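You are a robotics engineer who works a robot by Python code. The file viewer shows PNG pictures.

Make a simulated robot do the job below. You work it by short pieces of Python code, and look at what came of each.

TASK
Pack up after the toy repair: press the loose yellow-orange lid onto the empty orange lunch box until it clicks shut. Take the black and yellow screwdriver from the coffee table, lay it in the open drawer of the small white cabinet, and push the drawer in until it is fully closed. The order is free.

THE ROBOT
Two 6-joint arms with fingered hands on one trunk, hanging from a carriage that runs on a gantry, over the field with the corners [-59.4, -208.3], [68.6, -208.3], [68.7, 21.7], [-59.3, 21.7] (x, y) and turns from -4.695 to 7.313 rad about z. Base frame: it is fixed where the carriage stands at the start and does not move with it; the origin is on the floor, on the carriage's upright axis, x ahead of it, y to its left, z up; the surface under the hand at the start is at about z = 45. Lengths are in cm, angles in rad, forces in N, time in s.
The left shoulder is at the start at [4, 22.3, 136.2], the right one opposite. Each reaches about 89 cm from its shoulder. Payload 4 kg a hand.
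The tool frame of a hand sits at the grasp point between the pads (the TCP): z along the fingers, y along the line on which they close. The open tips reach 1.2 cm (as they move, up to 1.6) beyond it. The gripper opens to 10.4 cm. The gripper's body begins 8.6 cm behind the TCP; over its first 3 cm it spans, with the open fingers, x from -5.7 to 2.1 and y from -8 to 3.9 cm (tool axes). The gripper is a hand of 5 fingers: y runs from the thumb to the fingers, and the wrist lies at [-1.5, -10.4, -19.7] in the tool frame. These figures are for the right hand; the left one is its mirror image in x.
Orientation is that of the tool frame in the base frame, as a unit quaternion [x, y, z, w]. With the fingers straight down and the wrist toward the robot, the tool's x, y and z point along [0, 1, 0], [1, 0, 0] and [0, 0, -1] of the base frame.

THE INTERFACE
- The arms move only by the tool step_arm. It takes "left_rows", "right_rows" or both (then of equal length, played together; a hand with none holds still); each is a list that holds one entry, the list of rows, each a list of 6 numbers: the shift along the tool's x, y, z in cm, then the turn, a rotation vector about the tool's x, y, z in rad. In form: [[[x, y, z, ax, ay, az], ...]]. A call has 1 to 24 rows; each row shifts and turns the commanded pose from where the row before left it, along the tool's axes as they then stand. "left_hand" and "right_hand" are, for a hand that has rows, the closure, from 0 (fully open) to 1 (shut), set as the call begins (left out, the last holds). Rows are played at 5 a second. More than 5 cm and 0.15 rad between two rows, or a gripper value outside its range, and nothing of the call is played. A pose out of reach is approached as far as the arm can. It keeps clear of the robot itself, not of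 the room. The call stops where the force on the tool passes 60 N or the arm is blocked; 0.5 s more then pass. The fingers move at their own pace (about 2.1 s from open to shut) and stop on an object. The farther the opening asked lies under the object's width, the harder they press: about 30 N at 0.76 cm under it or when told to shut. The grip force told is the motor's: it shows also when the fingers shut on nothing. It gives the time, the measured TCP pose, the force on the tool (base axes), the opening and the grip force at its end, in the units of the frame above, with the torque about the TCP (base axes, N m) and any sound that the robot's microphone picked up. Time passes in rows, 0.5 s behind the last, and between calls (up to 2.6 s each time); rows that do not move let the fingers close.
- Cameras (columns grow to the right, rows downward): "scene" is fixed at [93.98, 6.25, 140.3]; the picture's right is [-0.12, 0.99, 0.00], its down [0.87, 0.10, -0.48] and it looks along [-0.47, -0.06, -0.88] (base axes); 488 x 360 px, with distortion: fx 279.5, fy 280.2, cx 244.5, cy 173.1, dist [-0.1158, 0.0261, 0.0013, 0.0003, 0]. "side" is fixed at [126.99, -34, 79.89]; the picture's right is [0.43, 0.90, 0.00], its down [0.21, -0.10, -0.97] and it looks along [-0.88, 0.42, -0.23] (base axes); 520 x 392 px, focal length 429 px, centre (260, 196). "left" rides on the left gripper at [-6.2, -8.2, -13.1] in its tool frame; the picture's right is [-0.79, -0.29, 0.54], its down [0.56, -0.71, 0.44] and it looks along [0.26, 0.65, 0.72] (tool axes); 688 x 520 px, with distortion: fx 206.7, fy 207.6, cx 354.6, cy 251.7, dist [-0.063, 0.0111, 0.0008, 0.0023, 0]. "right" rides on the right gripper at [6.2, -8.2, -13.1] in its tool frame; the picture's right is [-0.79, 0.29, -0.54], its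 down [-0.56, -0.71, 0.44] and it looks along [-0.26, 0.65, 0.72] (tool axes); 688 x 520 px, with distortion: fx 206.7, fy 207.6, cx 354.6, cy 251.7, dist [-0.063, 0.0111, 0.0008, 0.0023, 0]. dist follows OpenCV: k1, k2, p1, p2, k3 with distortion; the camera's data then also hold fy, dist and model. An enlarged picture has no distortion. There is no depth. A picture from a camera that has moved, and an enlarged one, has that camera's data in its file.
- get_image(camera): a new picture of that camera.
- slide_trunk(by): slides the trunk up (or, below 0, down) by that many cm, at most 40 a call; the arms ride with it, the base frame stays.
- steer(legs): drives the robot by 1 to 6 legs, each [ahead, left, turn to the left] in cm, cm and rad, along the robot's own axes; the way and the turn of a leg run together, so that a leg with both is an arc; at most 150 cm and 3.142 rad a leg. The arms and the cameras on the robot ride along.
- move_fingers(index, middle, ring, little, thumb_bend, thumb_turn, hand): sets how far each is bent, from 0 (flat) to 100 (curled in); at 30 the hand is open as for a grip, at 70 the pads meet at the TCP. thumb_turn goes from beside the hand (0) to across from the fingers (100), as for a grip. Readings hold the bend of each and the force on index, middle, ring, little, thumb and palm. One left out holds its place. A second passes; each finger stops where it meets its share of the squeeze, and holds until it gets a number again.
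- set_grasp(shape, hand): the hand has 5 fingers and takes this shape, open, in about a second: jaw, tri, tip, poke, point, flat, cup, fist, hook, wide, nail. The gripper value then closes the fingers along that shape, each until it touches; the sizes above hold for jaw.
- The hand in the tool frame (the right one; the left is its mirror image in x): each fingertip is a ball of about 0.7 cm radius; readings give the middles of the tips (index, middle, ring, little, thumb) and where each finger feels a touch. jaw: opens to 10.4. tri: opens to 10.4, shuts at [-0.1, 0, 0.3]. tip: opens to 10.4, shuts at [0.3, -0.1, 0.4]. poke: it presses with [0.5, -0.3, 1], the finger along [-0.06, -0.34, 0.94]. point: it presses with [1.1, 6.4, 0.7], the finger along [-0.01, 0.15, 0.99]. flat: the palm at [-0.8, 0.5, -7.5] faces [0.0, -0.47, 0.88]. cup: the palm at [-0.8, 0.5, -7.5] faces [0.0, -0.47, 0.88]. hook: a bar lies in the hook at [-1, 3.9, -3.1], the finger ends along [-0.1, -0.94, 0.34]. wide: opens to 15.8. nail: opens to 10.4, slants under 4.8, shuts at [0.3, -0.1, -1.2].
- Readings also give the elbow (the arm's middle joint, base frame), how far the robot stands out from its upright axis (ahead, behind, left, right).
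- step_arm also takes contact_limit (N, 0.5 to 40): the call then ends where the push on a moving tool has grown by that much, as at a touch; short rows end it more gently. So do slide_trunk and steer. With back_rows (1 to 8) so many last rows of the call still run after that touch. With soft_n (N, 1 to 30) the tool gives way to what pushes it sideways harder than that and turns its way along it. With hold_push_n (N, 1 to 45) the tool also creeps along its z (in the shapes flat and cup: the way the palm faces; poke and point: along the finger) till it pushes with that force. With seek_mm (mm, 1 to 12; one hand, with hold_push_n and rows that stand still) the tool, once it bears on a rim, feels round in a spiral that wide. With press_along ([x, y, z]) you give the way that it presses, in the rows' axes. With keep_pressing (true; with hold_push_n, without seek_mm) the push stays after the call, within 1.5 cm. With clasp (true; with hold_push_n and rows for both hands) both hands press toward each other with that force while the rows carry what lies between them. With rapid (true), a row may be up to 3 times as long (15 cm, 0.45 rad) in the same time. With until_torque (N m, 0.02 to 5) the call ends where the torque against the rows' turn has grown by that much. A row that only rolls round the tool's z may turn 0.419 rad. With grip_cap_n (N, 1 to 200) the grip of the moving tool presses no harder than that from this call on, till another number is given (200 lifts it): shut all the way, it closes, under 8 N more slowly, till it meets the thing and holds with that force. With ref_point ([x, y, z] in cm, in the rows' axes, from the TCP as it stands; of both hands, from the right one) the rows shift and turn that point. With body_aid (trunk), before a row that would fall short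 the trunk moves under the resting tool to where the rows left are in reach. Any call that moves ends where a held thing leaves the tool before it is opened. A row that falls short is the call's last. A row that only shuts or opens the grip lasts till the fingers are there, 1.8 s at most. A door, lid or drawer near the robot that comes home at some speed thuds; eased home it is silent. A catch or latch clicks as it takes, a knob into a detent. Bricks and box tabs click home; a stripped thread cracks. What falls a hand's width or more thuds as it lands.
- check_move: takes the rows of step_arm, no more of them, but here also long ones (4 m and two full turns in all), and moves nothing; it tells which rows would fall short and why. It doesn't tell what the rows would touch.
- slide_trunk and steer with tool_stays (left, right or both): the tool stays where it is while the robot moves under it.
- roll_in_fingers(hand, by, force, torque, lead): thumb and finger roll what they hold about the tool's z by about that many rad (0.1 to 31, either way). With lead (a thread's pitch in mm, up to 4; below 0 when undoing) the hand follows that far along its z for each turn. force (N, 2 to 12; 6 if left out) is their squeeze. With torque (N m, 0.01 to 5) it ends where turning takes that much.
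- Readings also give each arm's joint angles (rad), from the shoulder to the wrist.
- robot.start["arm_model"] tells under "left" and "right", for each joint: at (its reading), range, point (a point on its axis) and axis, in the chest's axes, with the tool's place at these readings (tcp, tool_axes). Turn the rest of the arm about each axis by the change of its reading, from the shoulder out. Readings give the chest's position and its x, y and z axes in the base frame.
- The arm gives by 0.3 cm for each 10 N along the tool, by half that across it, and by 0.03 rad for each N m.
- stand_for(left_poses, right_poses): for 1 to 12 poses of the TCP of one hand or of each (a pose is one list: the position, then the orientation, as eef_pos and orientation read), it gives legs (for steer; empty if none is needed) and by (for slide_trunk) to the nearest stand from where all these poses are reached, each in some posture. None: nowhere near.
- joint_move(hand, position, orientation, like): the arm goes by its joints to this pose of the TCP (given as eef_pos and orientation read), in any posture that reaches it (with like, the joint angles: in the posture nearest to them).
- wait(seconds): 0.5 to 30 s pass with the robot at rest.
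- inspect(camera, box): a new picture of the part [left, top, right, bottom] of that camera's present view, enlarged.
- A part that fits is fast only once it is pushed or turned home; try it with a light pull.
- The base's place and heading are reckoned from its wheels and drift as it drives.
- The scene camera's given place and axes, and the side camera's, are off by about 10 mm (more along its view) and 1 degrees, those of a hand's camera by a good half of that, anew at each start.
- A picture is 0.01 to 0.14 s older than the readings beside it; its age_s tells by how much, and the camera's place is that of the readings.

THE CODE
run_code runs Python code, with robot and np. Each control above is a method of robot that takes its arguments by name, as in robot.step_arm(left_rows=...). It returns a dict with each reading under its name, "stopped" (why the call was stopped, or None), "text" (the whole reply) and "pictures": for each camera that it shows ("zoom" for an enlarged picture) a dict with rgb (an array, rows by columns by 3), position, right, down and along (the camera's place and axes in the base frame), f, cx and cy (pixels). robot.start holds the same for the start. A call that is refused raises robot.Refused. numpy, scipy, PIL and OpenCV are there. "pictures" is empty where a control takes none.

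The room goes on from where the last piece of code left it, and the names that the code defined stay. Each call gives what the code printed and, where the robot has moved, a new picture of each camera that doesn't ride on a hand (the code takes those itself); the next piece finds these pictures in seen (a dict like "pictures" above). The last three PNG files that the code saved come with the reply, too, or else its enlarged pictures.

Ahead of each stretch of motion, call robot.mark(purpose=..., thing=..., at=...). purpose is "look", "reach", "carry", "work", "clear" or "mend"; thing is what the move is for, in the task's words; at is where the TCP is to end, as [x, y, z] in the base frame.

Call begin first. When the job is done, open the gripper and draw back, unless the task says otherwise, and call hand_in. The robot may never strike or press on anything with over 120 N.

Request:
begin()

```text
The code runs in /workdir/runs/start0.
clock: 0.0
left_eef_pos: [36.98, 39.85, 73.47]
left_orientation: [0.707, 0.707, 0.001, -0.001]
left_wrist_force: [0.0, 0.2, 0.1]
left_torque: [-0.03, -0.01, 0.01]
left_grip_width: 10.33
left_grasp_force: 0.0
left_shape: jaw
left_bend: [30.0, 30.0, 30.0, 30.0, 30.0, 98.0]
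left_finger forces: [0.0, 0.1, 0.0, 0.0, 0.1, 0.1]
left_fingertips: [[-1.06, 5.75, 0.3], [1.03, 5.87, 0.42], [3.14, 5.92, 0.01], [5.57, 5.49, -1.82], [-0.04, -5.86, 0.19]]
left_joint angles: [-0.29, 0.351, 0.0, 1.581, 0.346, -0.644, 0.007]
left_elbow: [-2.48, 34.33, 104.19]
right_eef_pos: [52.59, -34.7, 76.55]
right_orientation: [0.708, 0.707, 0.0, 0.0]
right_wrist_force: [0.2, 0.0, -0.3]
right_torque: [-0.01, 0.0, -0.02]
right_grip_width: 10.34
right_grasp_force: 0.1
right_shape: jaw
right_bend: [30.0, 30.0, 30.0, 30.0, 30.0, 98.0]
right_finger forces: [0.1, 0.1, 0.0, 0.1, 0.0, 0.0]
right_fingertips: [[1.17, 5.78, 0.27], [-1.07, 5.9, 0.44], [-3.11, 5.88, 0.02], [-5.53, 5.54, -1.78], [0.04, -5.92, 0.2]]
right_joint angles: [0.154, 0.169, 0.0, 1.293, 0.208, -0.808, -0.065]
right_elbow: [12.16, -27.96, 103.15]
trunk travel left (down, up): [-53.5, 26.5]
robot x, y, heading: [-0.08, 0.02, -0.002]
stands out: [60.2, 9.4, 46.1, 41.0]
chest position: [0.08, 0.07, 136.16]
chest axes: [[1.0, 0.0, 0.0], [0.0, 1.0, 0.0], [0.0, 0.0, 1.0]]
at 0 s; pictures: scene, side
```

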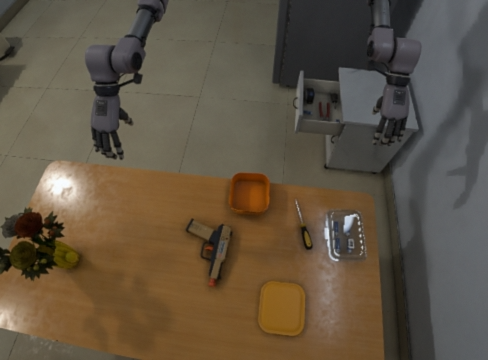

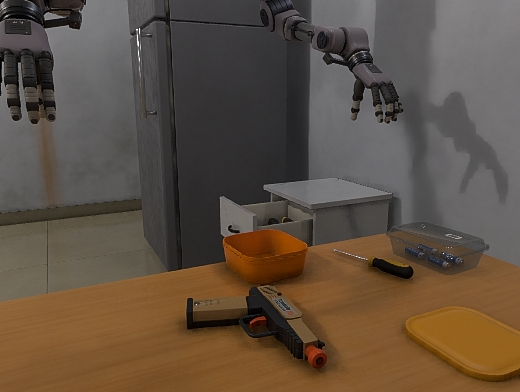

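```python
import numpy as np, cv2, json
from PIL import Image
print(robot.start.keys())
for k,v in robot.start.items():
    if k not in('pictures','text'): print(k, v)
for c,p in robot.start['pictures'].items():
    print(c,{k:v for k,v in p.items() if k!='rgb'})
def save(p,name):
    Image.fromarray(p['rgb']).save(name)
z={}
z['a']=robot.inspect(camera='scene',box=[215,160,380,345])
print(z['a']['text'])
save(z['a']['pictures']['zoom'],'a.png')
z['b']=robot.inspect(camera='scene',box=[270,50,430,180])
save(z['b']['pictures']['zoom'],'b.png')
z['c']=robot.inspect(camera='side',box=[200,160,420,300])
save(z['c']['pictures']['zoom'],'c.png')
print({k:v for k,v in z['a']['pictures']['zoom'].items() if k!='rgb'}, z['a']['pictures']['zoom']['rgb'].shape)
```

```text
dict_keys(['stopped', 'text', 'clock', 'left_eef_pos', 'left_orientation', 'left_wrist_force', 'left_torque', 'left_grip_width', 'left_grasp_force', 'left_shape', 'left_bend', 'left_finger forces', 'left_fingertips', 'left_joint angles', 'left_elbow', 'right_eef_pos', 'right_orientation', 'right_wrist_force', 'right_torque', 'right_grip_width', 'right_grasp_force', 'right_shape', 'right_bend', 'right_finger forces', 'right_fingertips', 'right_joint angles', 'right_elbow', 'trunk travel left (down, up)', 'robot x, y, heading', 'stands out', 'chest position', 'chest axes', 'pictures', 'arm_model'])
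stopped None
clock 0.0
left_eef_pos [36.98, 39.85, 73.47]
left_orientation [0.707, 0.707, 0.001, -0.001]
left_wrist_force [0.0, 0.2, 0.1]
left_torque [-0.03, -0.01, 0.01]
left_grip_width 10.33
left_grasp_force 0.0
left_shape jaw
left_bend [30.0, 30.0, 30.0, 30.0, 30.0, 98.0]
left_finger forces [0.0, 0.1, 0.0, 0.0, 0.1, 0.1]
left_fingertips [[-1.06, 5.75, 0.3], [1.03, 5.87, 0.42], [3.14, 5.92, 0.01], [5.57, 5.49, -1.82], [-0.04, -5.86, 0.19]]
left_joint angles [-0.29, 0.351, 0.0, 1.581, 0.346, -0.644, 0.007]
left_elbow [-2.48, 34.33, 104.19]
right_eef_pos [52.59, -34.7, 76.55]
right_orientation [0.708, 0.707, 0.0, 0.0]
right_wrist_force [0.2, 0.0, -0.3]
right_torque [-0.01, 0.0, -0.02]
right_grip_width 10.34
right_grasp_force 0.1
right_shape jaw
right_bend [30.0, 30.0, 30.0, 30.0, 30.0, 98.0]
right_finger forces [0.1, 0.1, 0.0, 0.1, 0.0, 0.0]
right_fingertips [[1.17, 5.78, 0.27], [-1.07, 5.9, 0.44], [-3.11, 5.88, 0.02], [-5.53, 5.54, -1.78], [0.04, -5.92, 0.2]]
right_joint angles [0.154, 0.169, 0.0, 1.293, 0.208, -0.808, -0.065]
right_elbow [12.16, -27.96, 103.15]
trunk travel left (down, up) [-53.5, 26.5]
robot x, y, heading [-0.08, 0.02, -0.002]
stands out [60.2, 9.4, 46.1, 41.0]
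chest position [0.08, 0.07, 136.16]
chest axes [[1.0, 0.0, 0.0], [0.0, 1.0, 0.0], [0.0, 0.0, 1.0]]
arm_model {'left': {'at': [-0.29042, 0.35081, 0.0, 1.58144, 0.34488, -0.64438, 0.0075], 'range': [[-1.15192, 2.96706], [-0.40143, 2.56563], [0.0, 0.0], [0.03491, 2.51327], [-2.86234, 2.86234], [-2.00713, 2.00713], [-3.00197, 3.00197]], 'point': [[4.0, 15.24, 0.0], [4.0, 22.3, 0.0], [1.22, 25.85, -9.29], [-2.35, 34.13, -31.83], [6.36, 35.13, -37.3], [26.58, 41.31, -43.08], [29.89, 41.32, -47.47]], 'axis': [[0.0, -1.0, 0.0], [0.9581, 0.0, -0.2863], [0.0, 0.0, 0.0], [-0.0984, -0.9391, -0.3293], [-0.9609, 0.0036, 0.2768], [-0.0052, -1.0, -0.0048], [-0.6019, -0.0007, 0.7985]], 'slides': [False, False, False, False, False, False, False], 'tcp': [37.02, 39.83, -62.8], 'tool_axes': [[-0.0008, 1.0, 0.0003], [1.0, 0.0008, 0.0002], [0.0002, 0.0003, -1.0]]}, 'right': {'at': [0.15446, 0.16965, 0.0, 1.29381, 0.20769, -0.80739, -0.06388], 'range': [[-1.15192, 2.96706], [-0.40143, 2.56563], [0.0, 0.0], [0.03491, 2.51327], [-2.86234, 2.86234], [-2.00713, 2.00713], [-3.00197, 3.00197]], 'point': [[4.0, -15.23, 0.0], [4.0, -22.3, 0.0], [5.56, -24.04, -10.05], [12.21, -28.11, -33.05], [21.64, -29.06, -37.18], [42.15, -36.27, -39.91], [45.46, -36.27, -44.3]], 'axis': [[0.0, -1.0, 0.0], [-0.9881, 0.0, -0.1538], [0.0, 0.0, 0.0], [-0.026, -0.9856, 0.1669], [0.9919, -0.0462, -0.1183], [-0.051, -0.998, -0.0385], [0.6018, 0.0, -0.7986]], 'slides': [False, False, False, False, False, False, False], 'tcp': [52.59, -34.77, -59.63], 'tool_axes': [[0.0, 1.0, 0.0001], [1.0, 0.0, 0.0], [0.0, 0.0001, -1.0]]}}
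scene {'position': array([ 93.98,   6.25, 140.3 ]), 'right': array([-0.1183,  0.993 ,  0.    ]), 'down': array([ 0.8722,  0.1039, -0.478 ]), 'along': array([-0.4747, -0.0565, -0.8784]), 'f': 279.5, 'cx': 244.5, 'cy': 173.1, 'fy': 280.2, 'dist': array([-0.1158,  0.0261,  0.0013,  0.0003,  0.    ]), 'model': 'radial', 'age_s': 0.081}
right {'position': array([ 44.32, -28.61,  89.64]), 'right': array([ 0.2879, -0.7892,  0.5425]), 'down': array([-0.7059, -0.5577, -0.4366]), 'along': array([ 0.647 , -0.2572, -0.7177]), 'f': 206.7, 'cx': 354.6, 'cy': 251.7, 'fy': 207.6, 'dist': array([-0.063 ,  0.0111,  0.0008,  0.0023,  0.    ]), 'model': 'radial', 'age_s': 0.028}
left {'position': array([28.86, 33.82, 86.61]), 'right': array([-0.2868, -0.7885, -0.5439]), 'down': array([-0.7075,  0.5572, -0.4348]), 'along': array([ 0.6459,  0.2602, -0.7177]), 'f': 206.7, 'cx': 354.6, 'cy': 251.7, 'fy': 207.6, 'dist': array([-0.063 ,  0.0111,  0.0008,  0.0023,  0.    ]), 'model': 'radial', 'age_s': 0.019}
side {'position': array([126.99, -34.  ,  79.89]), 'right': array([0.4271, 0.9042, 0.    ]), 'down': array([ 0.2106, -0.0995, -0.9725]), 'along': array([-0.8793,  0.4154, -0.2329]), 'f': 428.8, 'cx': 260.0, 'cy': 196.0, 'age_s': 0.056}
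1.83 times; it has an f, cx and cy of its own
{'position': array([ 93.98,   6.25, 140.3 ]), 'right': array([-0.1183,  0.993 ,  0.    ]), 'down': array([ 0.8722,  0.1039, -0.478 ]), 'along': array([-0.4747, -0.0565, -0.8784]), 'f': 510.6, 'cx': 139.6, 'cy': 24.5, 'age_s': 0.081} (360, 488, 3)
at 0 s; pictures: a.png, b.png, c.png
```

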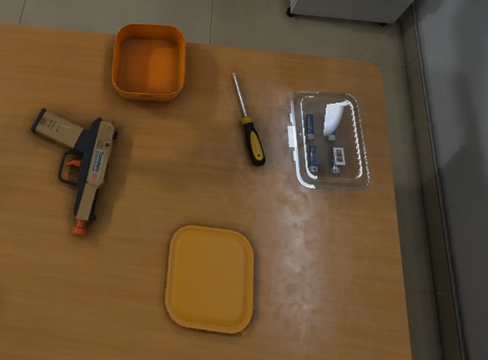

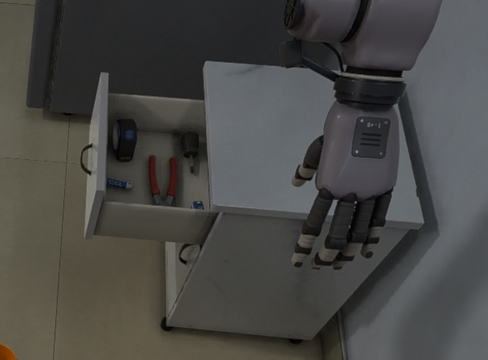

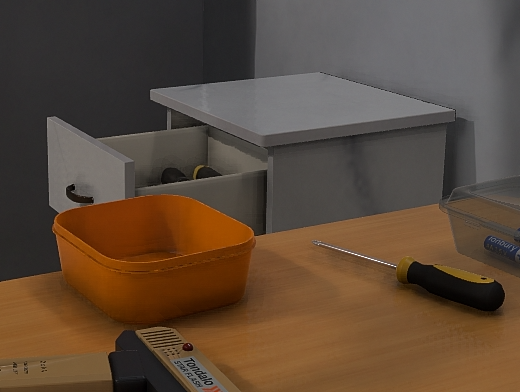

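```python
def zoom(cam,box,name,scale=2):
    r=robot.inspect(camera=cam,box=box)
    p=r['pictures']['zoom']
    im=Image.fromarray(p['rgb'])
    im=im.resize((im.width*scale,im.height*scale),Image.LANCZOS); im.save(name)
    p['scale']=scale
    z[name]=p
    print(name,r['text'],p['f'],p['cx'],p['cy'],p['rgb'].shape)
    return p
zoom('scene',[245,272,320,345],'lid_sc.png')
zoom('scene',[215,165,290,222],'box_sc.png')
zoom('side',[395,290,520,390],'lid_sd.png')
```

```text
lid_sc.png 4.48 times; it has an f, cx and cy of its own 1252.7 65.0 -448.0 (360, 488, 3)
box_sc.png 6.29 times; it has an f, cx and cy of its own 1759.0 192.9 50.9 (360, 488, 3)
lid_sd.png 3.92 times; it has an f, cx and cy of its own 1680.9 -499.2 -368.5 (392, 520, 3)
at 0 s; pictures: lid_sc.png, box_sc.png, lid_sd.png
```

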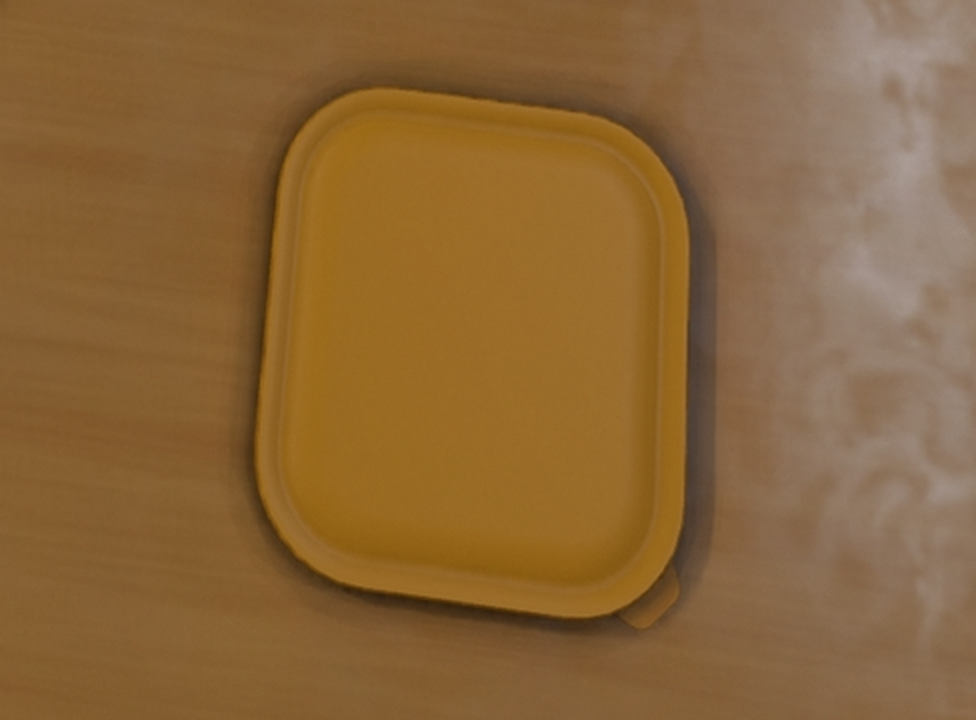

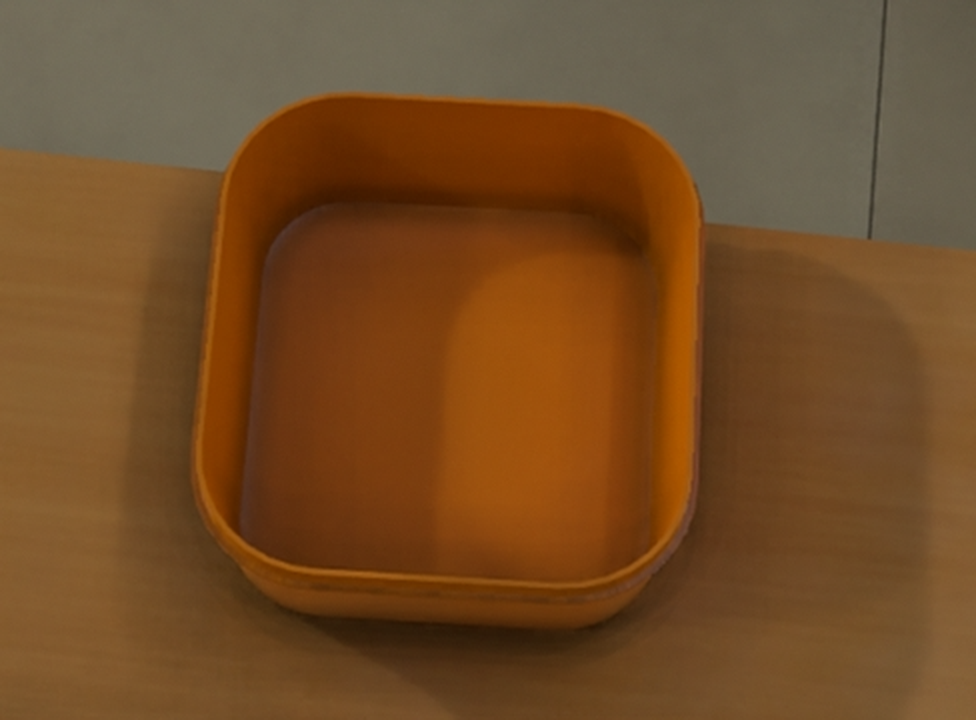

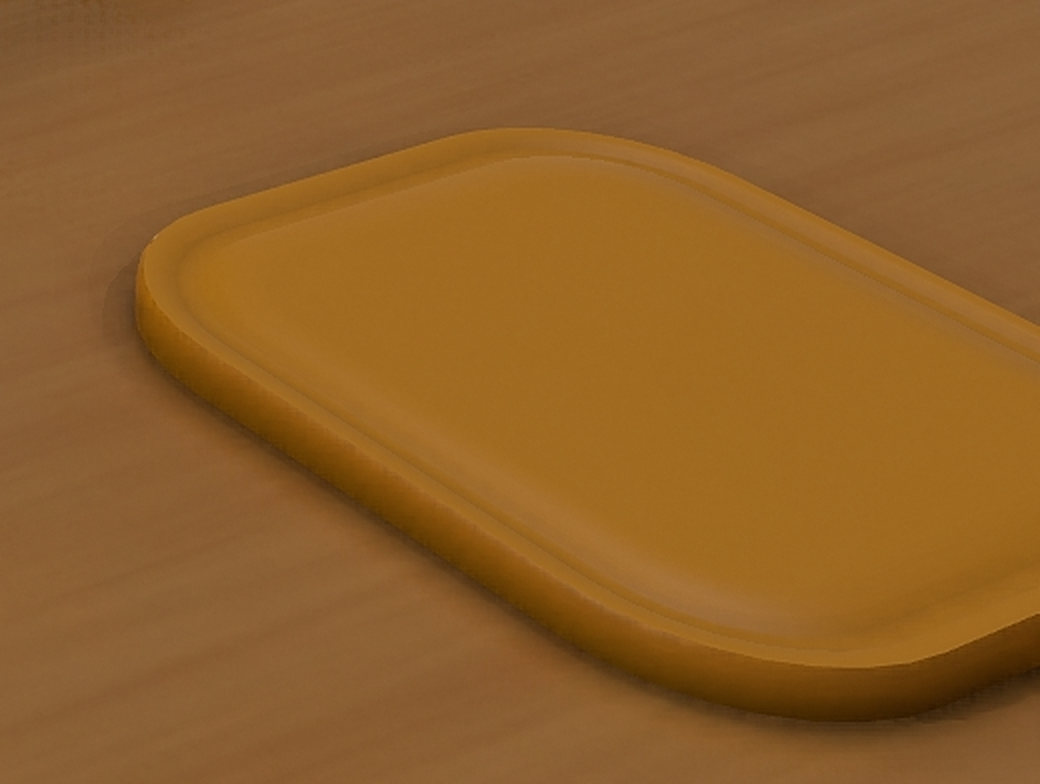

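```python
zoom('side',[212,215,322,297],'box_sd.png')
zoom('side',[322,225,432,300],'sd_sd.png')
r=robot.get_image(camera='left'); p=r['pictures']['left']; z['L0']=p
Image.fromarray(p['rgb']).resize((1376,1040),Image.LANCZOS).save('L0.png')
```

```text
box_sd.png 4.73 times; it has an f, cx and cy of its own 2027.0 226.9 -87.6 (392, 520, 3)
sd_sd.png 4.73 times; it has an f, cx and cy of its own 2027.0 -293.1 -118.4 (392, 520, 3)
at 0 s; pictures: box_sd.png, sd_sd.png, L0.png
```

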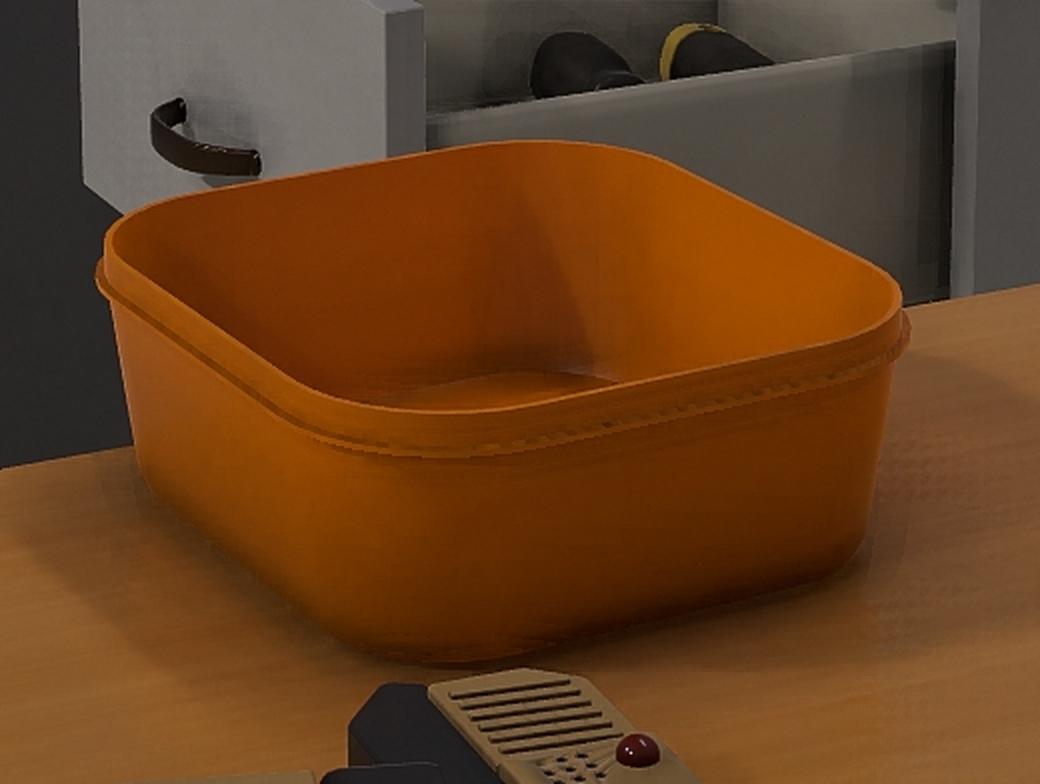

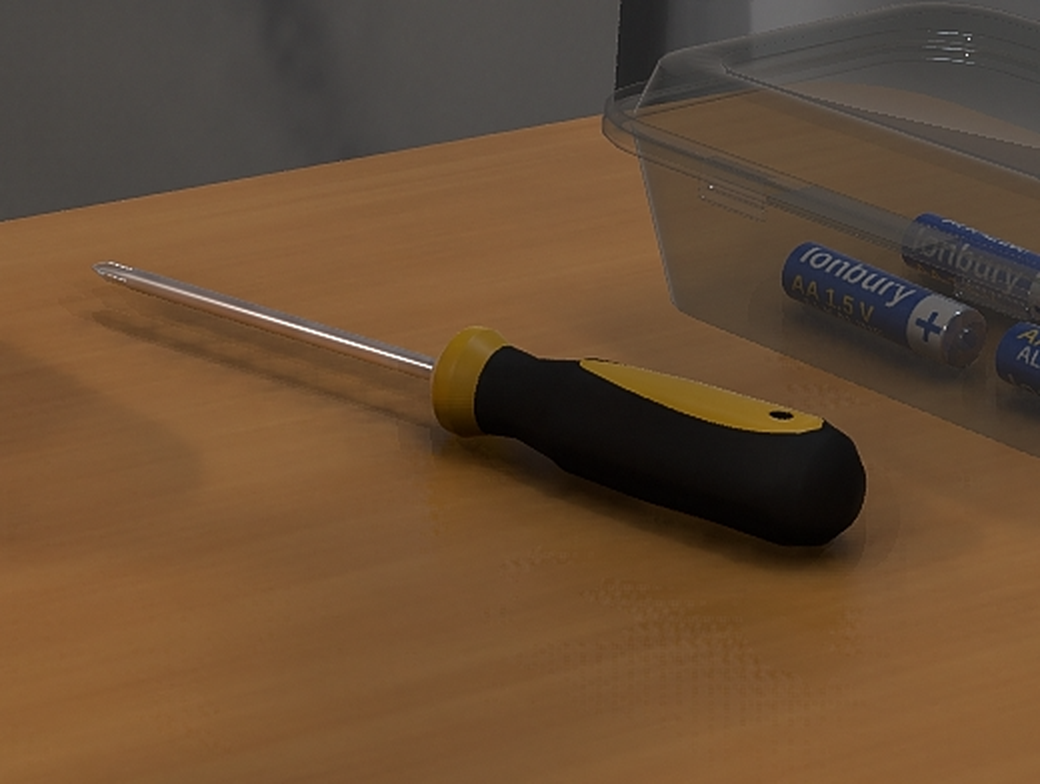

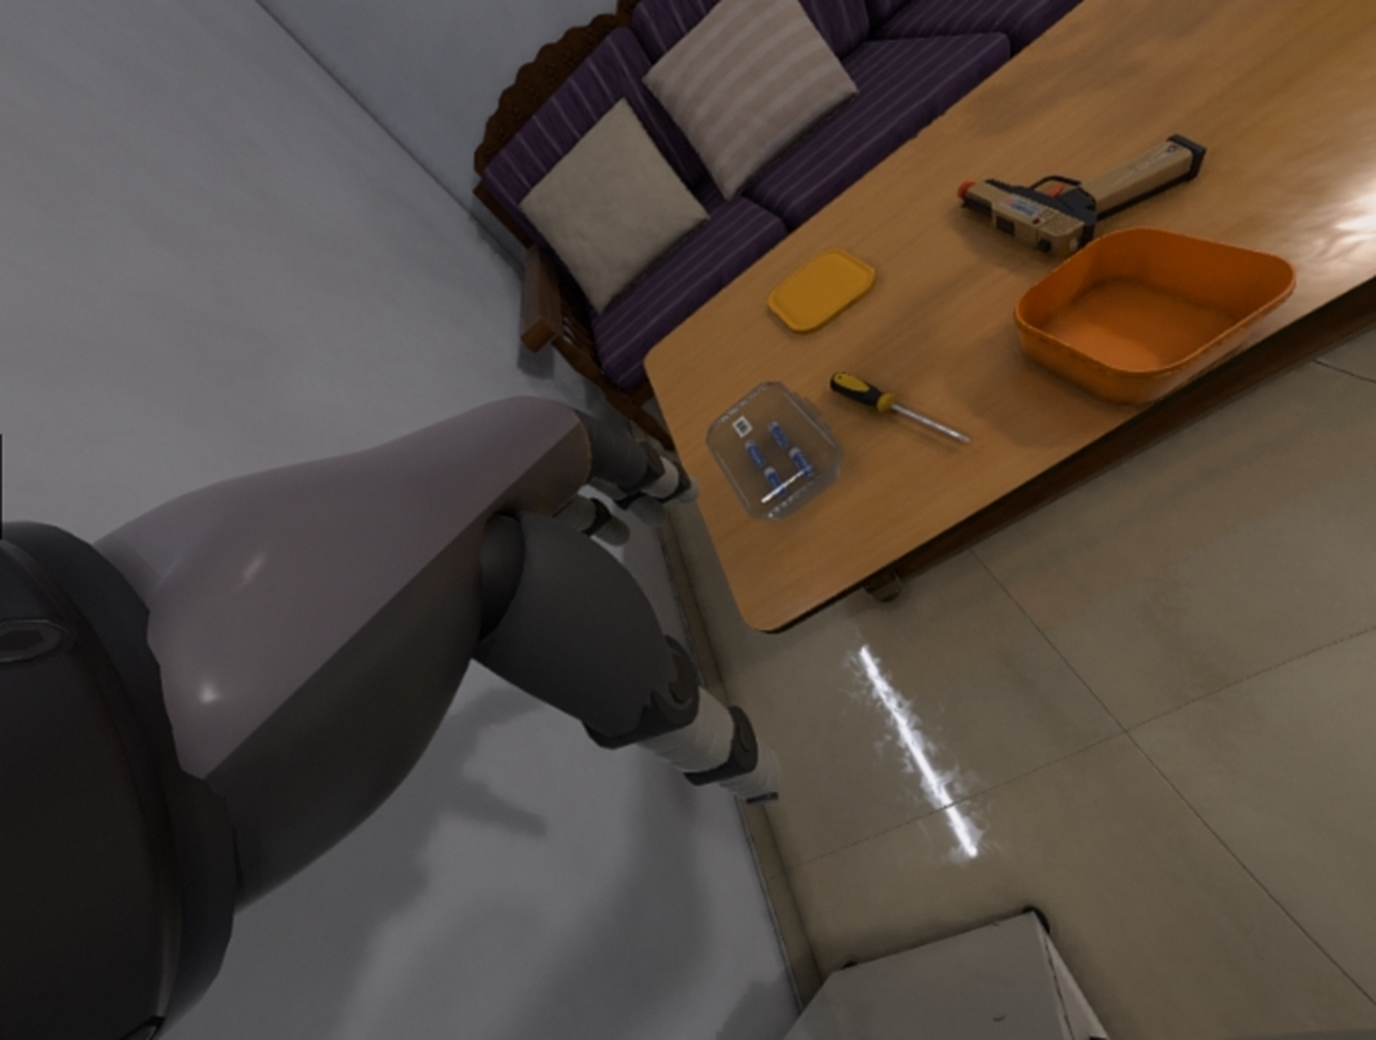

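```python
from scipy.spatial.transform import Rotation as Rot
def ray(p,u,v,s=None):
    s=p.get('scale',1) if s is None else s
    u=(u+0.5)/s-0.5; v=(v+0.5)/s-0.5
    fy=p.get('fy',p['f'])
    if 'dist' in p:
        K=np.array([[p['f'],0,p['cx']],[0,fy,p['cy']],[0,0,1]])
        x,y=cv2.undistortPointsIter(np.array([[[u,v]]],float),K,np.array(p['dist']),None,None,(3,50,1e-9))[0,0]
    else: x,y=(u-p['cx'])/p['f'],(v-p['cy'])/fy
    d=x*p['right']+y*p['down']+p['along']
    return np.array(p['position'],float),d/np.linalg.norm(d)
def hit(p,u,v,zz,s=None):
    o,d=ray(p,u,v,s); return o+d*(zz-o[2])/d[2]
def tri(*rays):
    A=np.zeros((3,3));b=np.zeros(3)
    for o,d in rays:
        M=np.eye(3)-np.outer(d,d);A+=M;b+=M@o
    X=np.linalg.solve(A,b)
    return X,[float(np.linalg.norm(np.cross(X-o,d))) for o,d in rays]
def proj(p,X,s=None):
    s=p.get('scale',1) if s is None else s
    X=np.atleast_2d(X)-p['position']
    x=X@p['right']/(X@p['along']); y=X@p['down']/(X@p['along'])
    if 'dist' in p:
        k1,k2,p1,p2,k3=p['dist']; r2=x*x+y*y; f=1+k1*r2+k2*r2*r2+k3*r2**3
        x,y=x*f+2*p1*x*y+p2*(r2+2*x*x), y*f+p1*(r2+2*y*y)+2*p2*x*y
    u=x*p['f']+p['cx']; v=y*p.get('fy',p['f'])+p['cy']
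    return np.c_[(u+.5)*s-.5,(v+.5)*s-.5]
np.set_printoptions(precision=2,suppress=True)
zoom('left',[370,110,450,175],'lid_L.png')
zoom('left',[495,100,660,215],'box_L.png')
r=robot.get_image(camera='right'); p=r['pictures']['right']; z['R0']=p
Image.fromarray(p['rgb']).resize((1376,1040),Image.LANCZOS).save('R0.png')
for nm,(u,v) in dict(l=(270,330),r=(689,330),t=(490,98),b=(480,608)).items(): print('lid',nm,hit(z['lid_sc.png'],u,v,46))
for nm,(u,v) in dict(l=(207,340),r=(698,370),t=(470,98),b=(440,582)).items(): print('box',nm,hit(z['box_sc.png'],u,v,51))
```

```text
lid_L.png 7.38 times; it has an f, cx and cy of its own 1525.9 -78.3 1084.9 (516, 688, 3)
box_L.png 3.67 times; it has an f, cx and cy of its own 758.2 -528.3 629.8 (516, 688, 3)
lid l [89.35 10.46 46.  ]
lid r [87.67 24.54 46.  ]
lid t [81.1  17.48 46.  ]
lid b [96.59 17.93 46.  ]
box l [53.8  -3.56 51.  ]
box r [53.1  10.09 51.  ]
box t [45.29  2.89 51.  ]
box b [60.14  3.68 51.  ]
at 0 s; pictures: lid_L.png, box_L.png, R0.png
```

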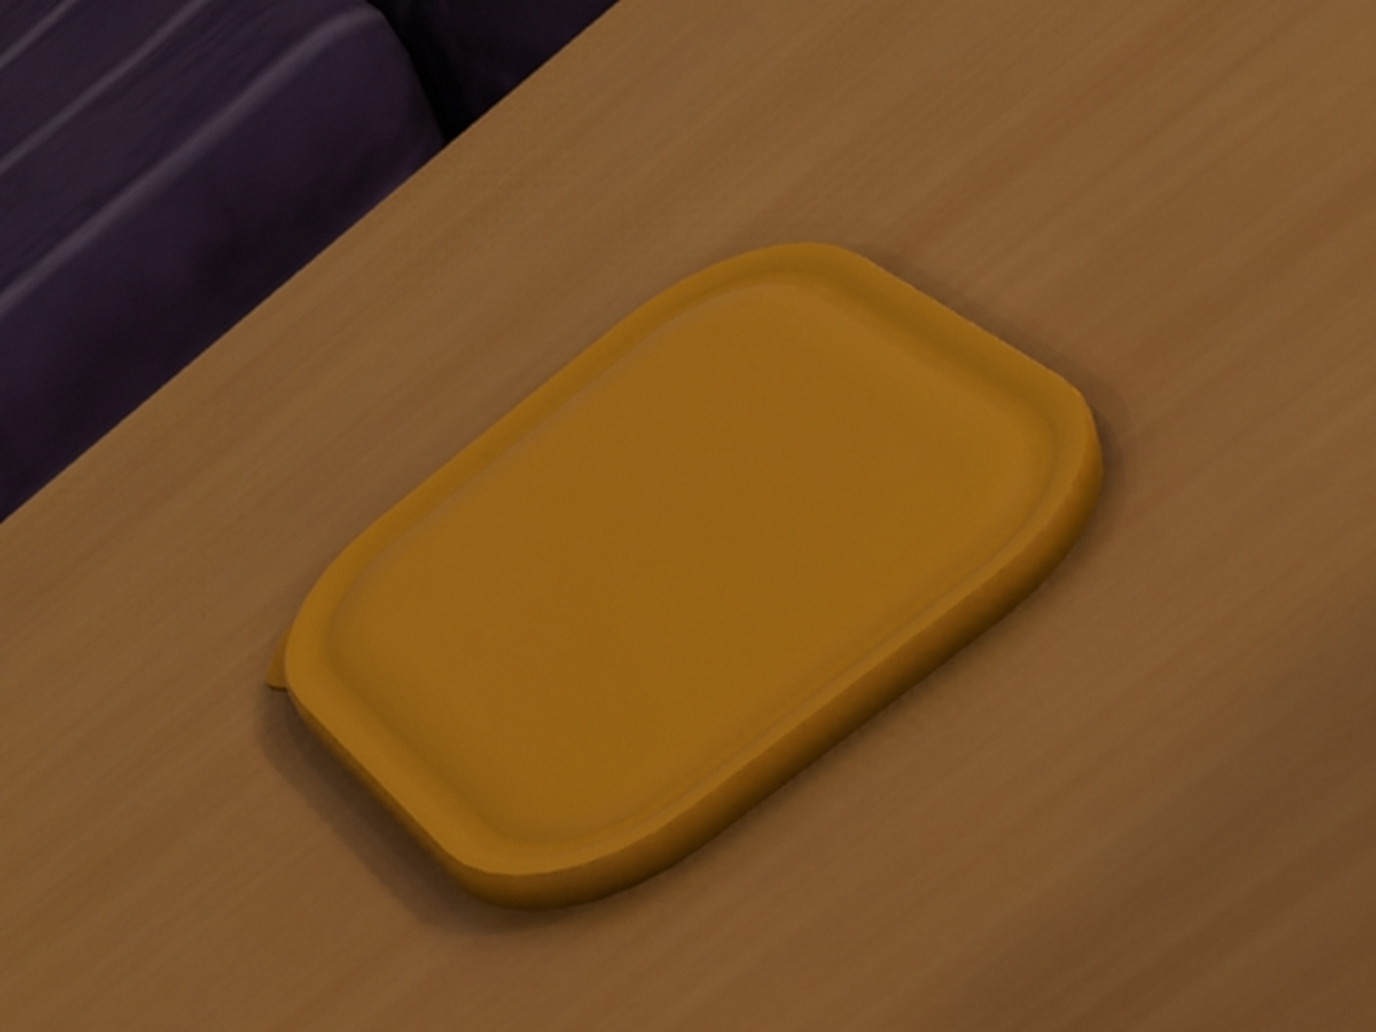

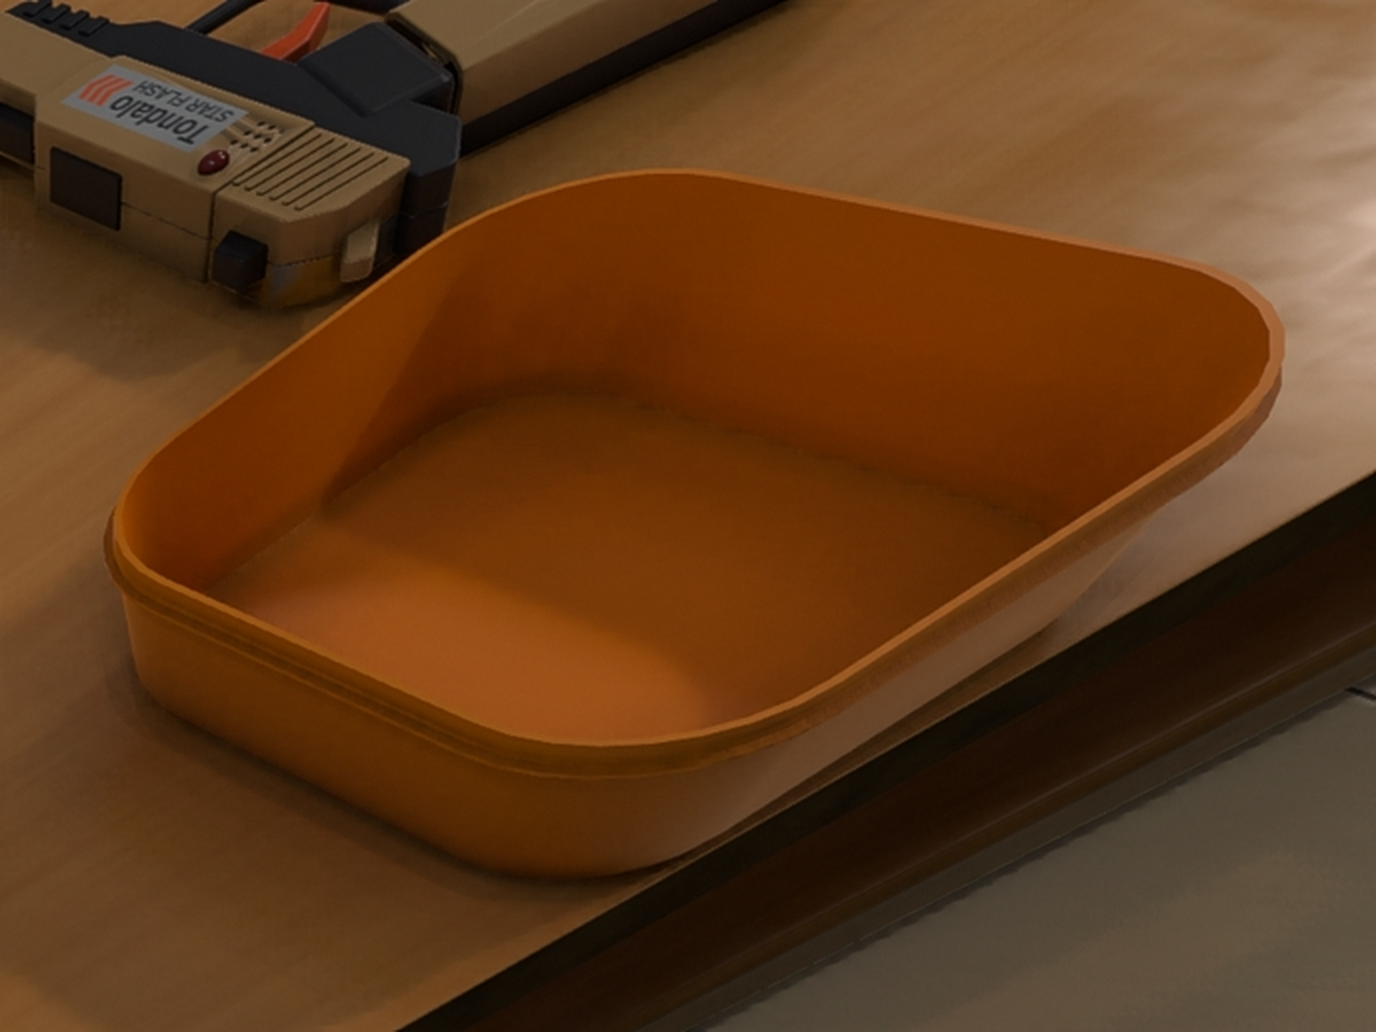

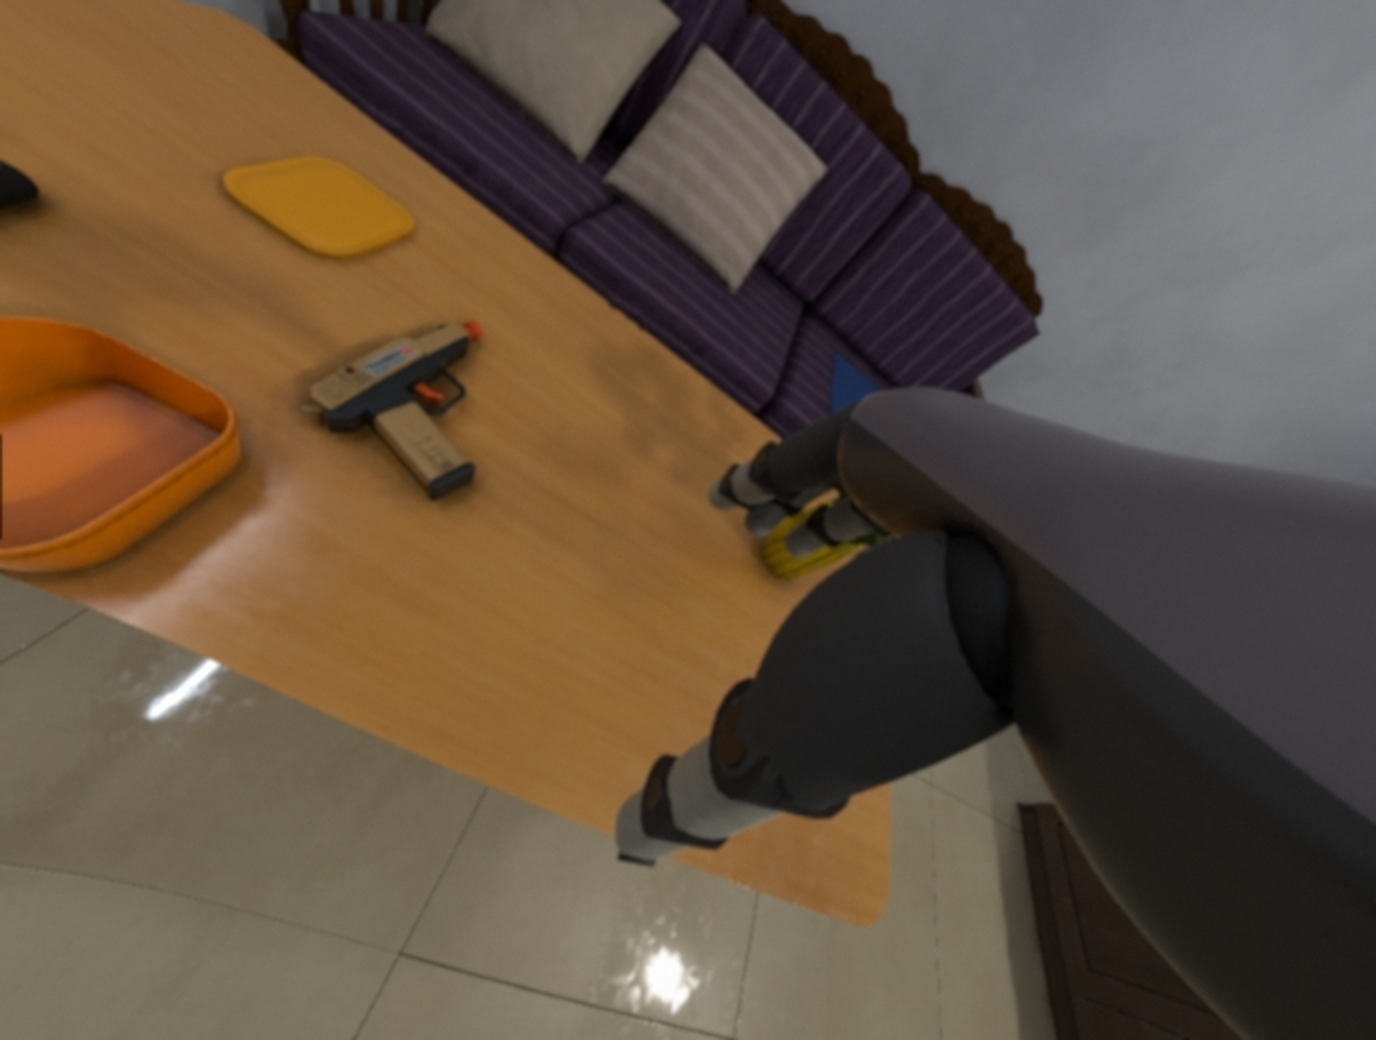

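```python
S=robot.start
def pose(r,h): return np.array(r[h+'_eef_pos'],float), Rot.from_quat(r[h+'_orientation'])
def tips(r,h):
    p,R=pose(r,h); return p+R.apply(np.array(r[h+'_fingertips']))
def overlay(name,pts,out,col=(0,255,0),rad=4):
    p=z[name]; im=np.array(Image.open(name).convert('RGB'))
    for u,v in proj(p,pts): cv2.circle(im,(int(round(u)),int(round(v))),rad,col,1)
    Image.fromarray(im).save(out)
zoom('scene',[80,105,150,165],'hR_sc.png')
zoom('scene',[355,100,425,155],'hL_sc.png')
zoom('side',[330,65,420,135],'hL_sd.png')
overlay('hR_sc.png',tips(S,'right'),'o1.png')
overlay('hL_sc.png',tips(S,'left'),'o2.png')
overlay('hL_sd.png',tips(S,'left'),'o3.png')
print(tips(S,'left'),tips(S,'right'))
```

```text
hR_sc.png 5.68 times; it has an f, cx and cy of its own 1588.6 1007.3 406.1 (360, 488, 3)
hL_sc.png 6.10 times; it has an f, cx and cy of its own 1705.6 -682.7 472.3 (360, 488, 3)
hL_sd.png 5.60 times; it has an f, cx and cy of its own 2401.2 -384.0 733.6 (392, 520, 3)
[[42.73 38.79 73.17]
 [42.85 40.88 73.05]
 [42.9  42.99 73.47]
 [42.47 45.41 75.31]
 [31.12 39.81 73.28]] [[ 58.37 -33.54  76.28]
 [ 58.49 -35.78  76.11]
 [ 58.47 -37.82  76.53]
 [ 58.12 -40.24  78.33]
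 [ 46.67 -34.65  76.35]]
at 0 s; pictures: o1.png, o2.png, o3.png
```

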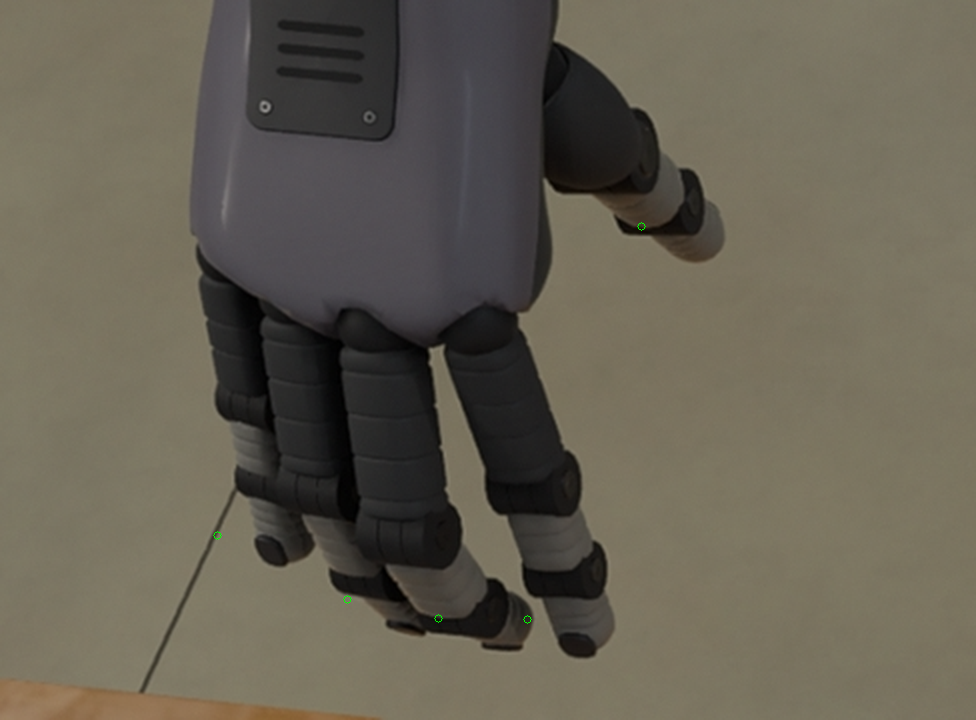

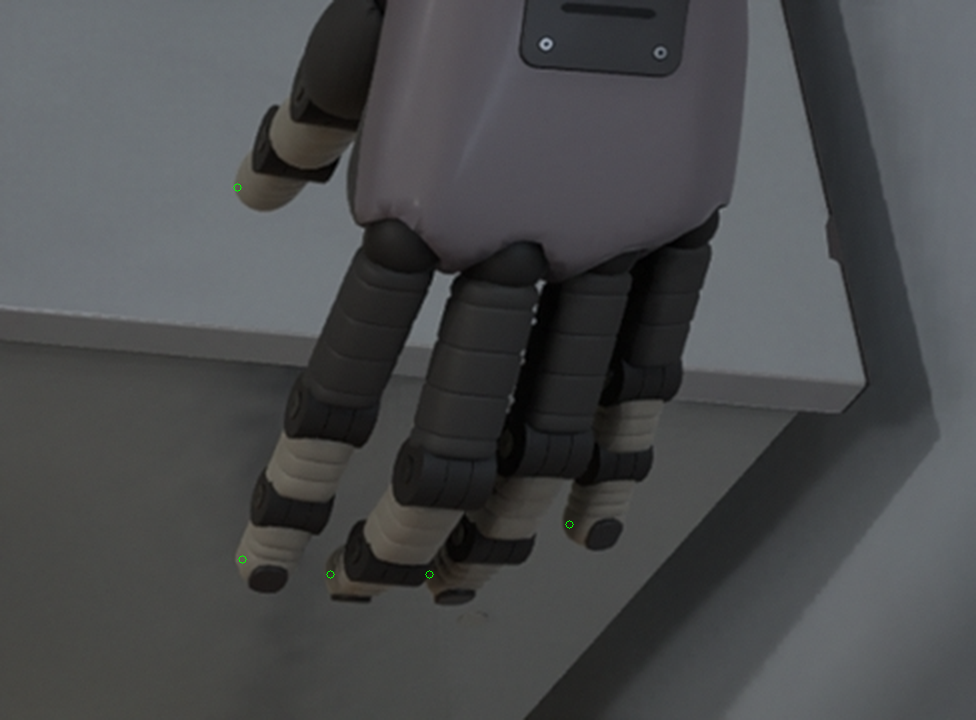

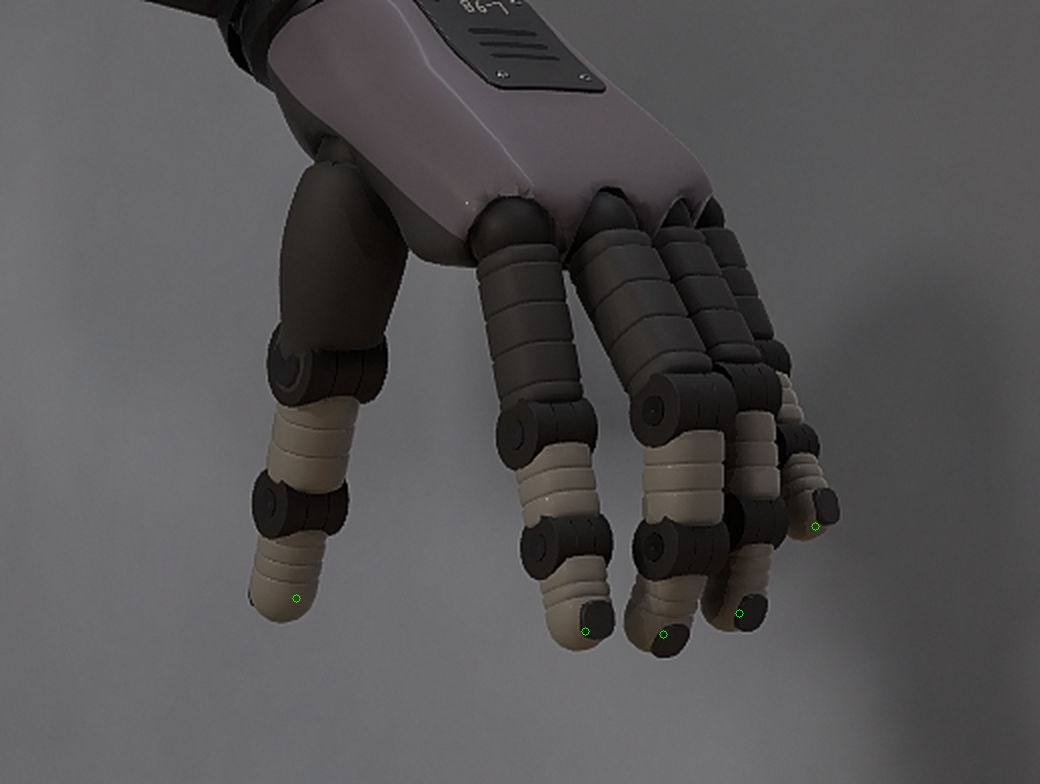

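```python
zoom('side',[0,65,80,130],'hR_sd.png')
overlay('hR_sd.png',tips(S,'right'),'o4.png')
zoom('scene',[285,65,365,140],'dr_sc.png')
zoom('side',[210,170,330,260],'dr_sd.png')
```

```text
hR_sd.png 6.03 times; it has an f, cx and cy of its own 2585.9 1568.0 790.0 (392, 520, 3)
dr_sc.png 4.54 times; it has an f, cx and cy of its own 1269.0 -133.0 510.1 (360, 488, 3)
dr_sd.png 4.33 times; it has an f, cx and cy of its own 1858.1 216.7 113.7 (392, 520, 3)
at 0 s; pictures: o4.png, dr_sc.png, dr_sd.png
```

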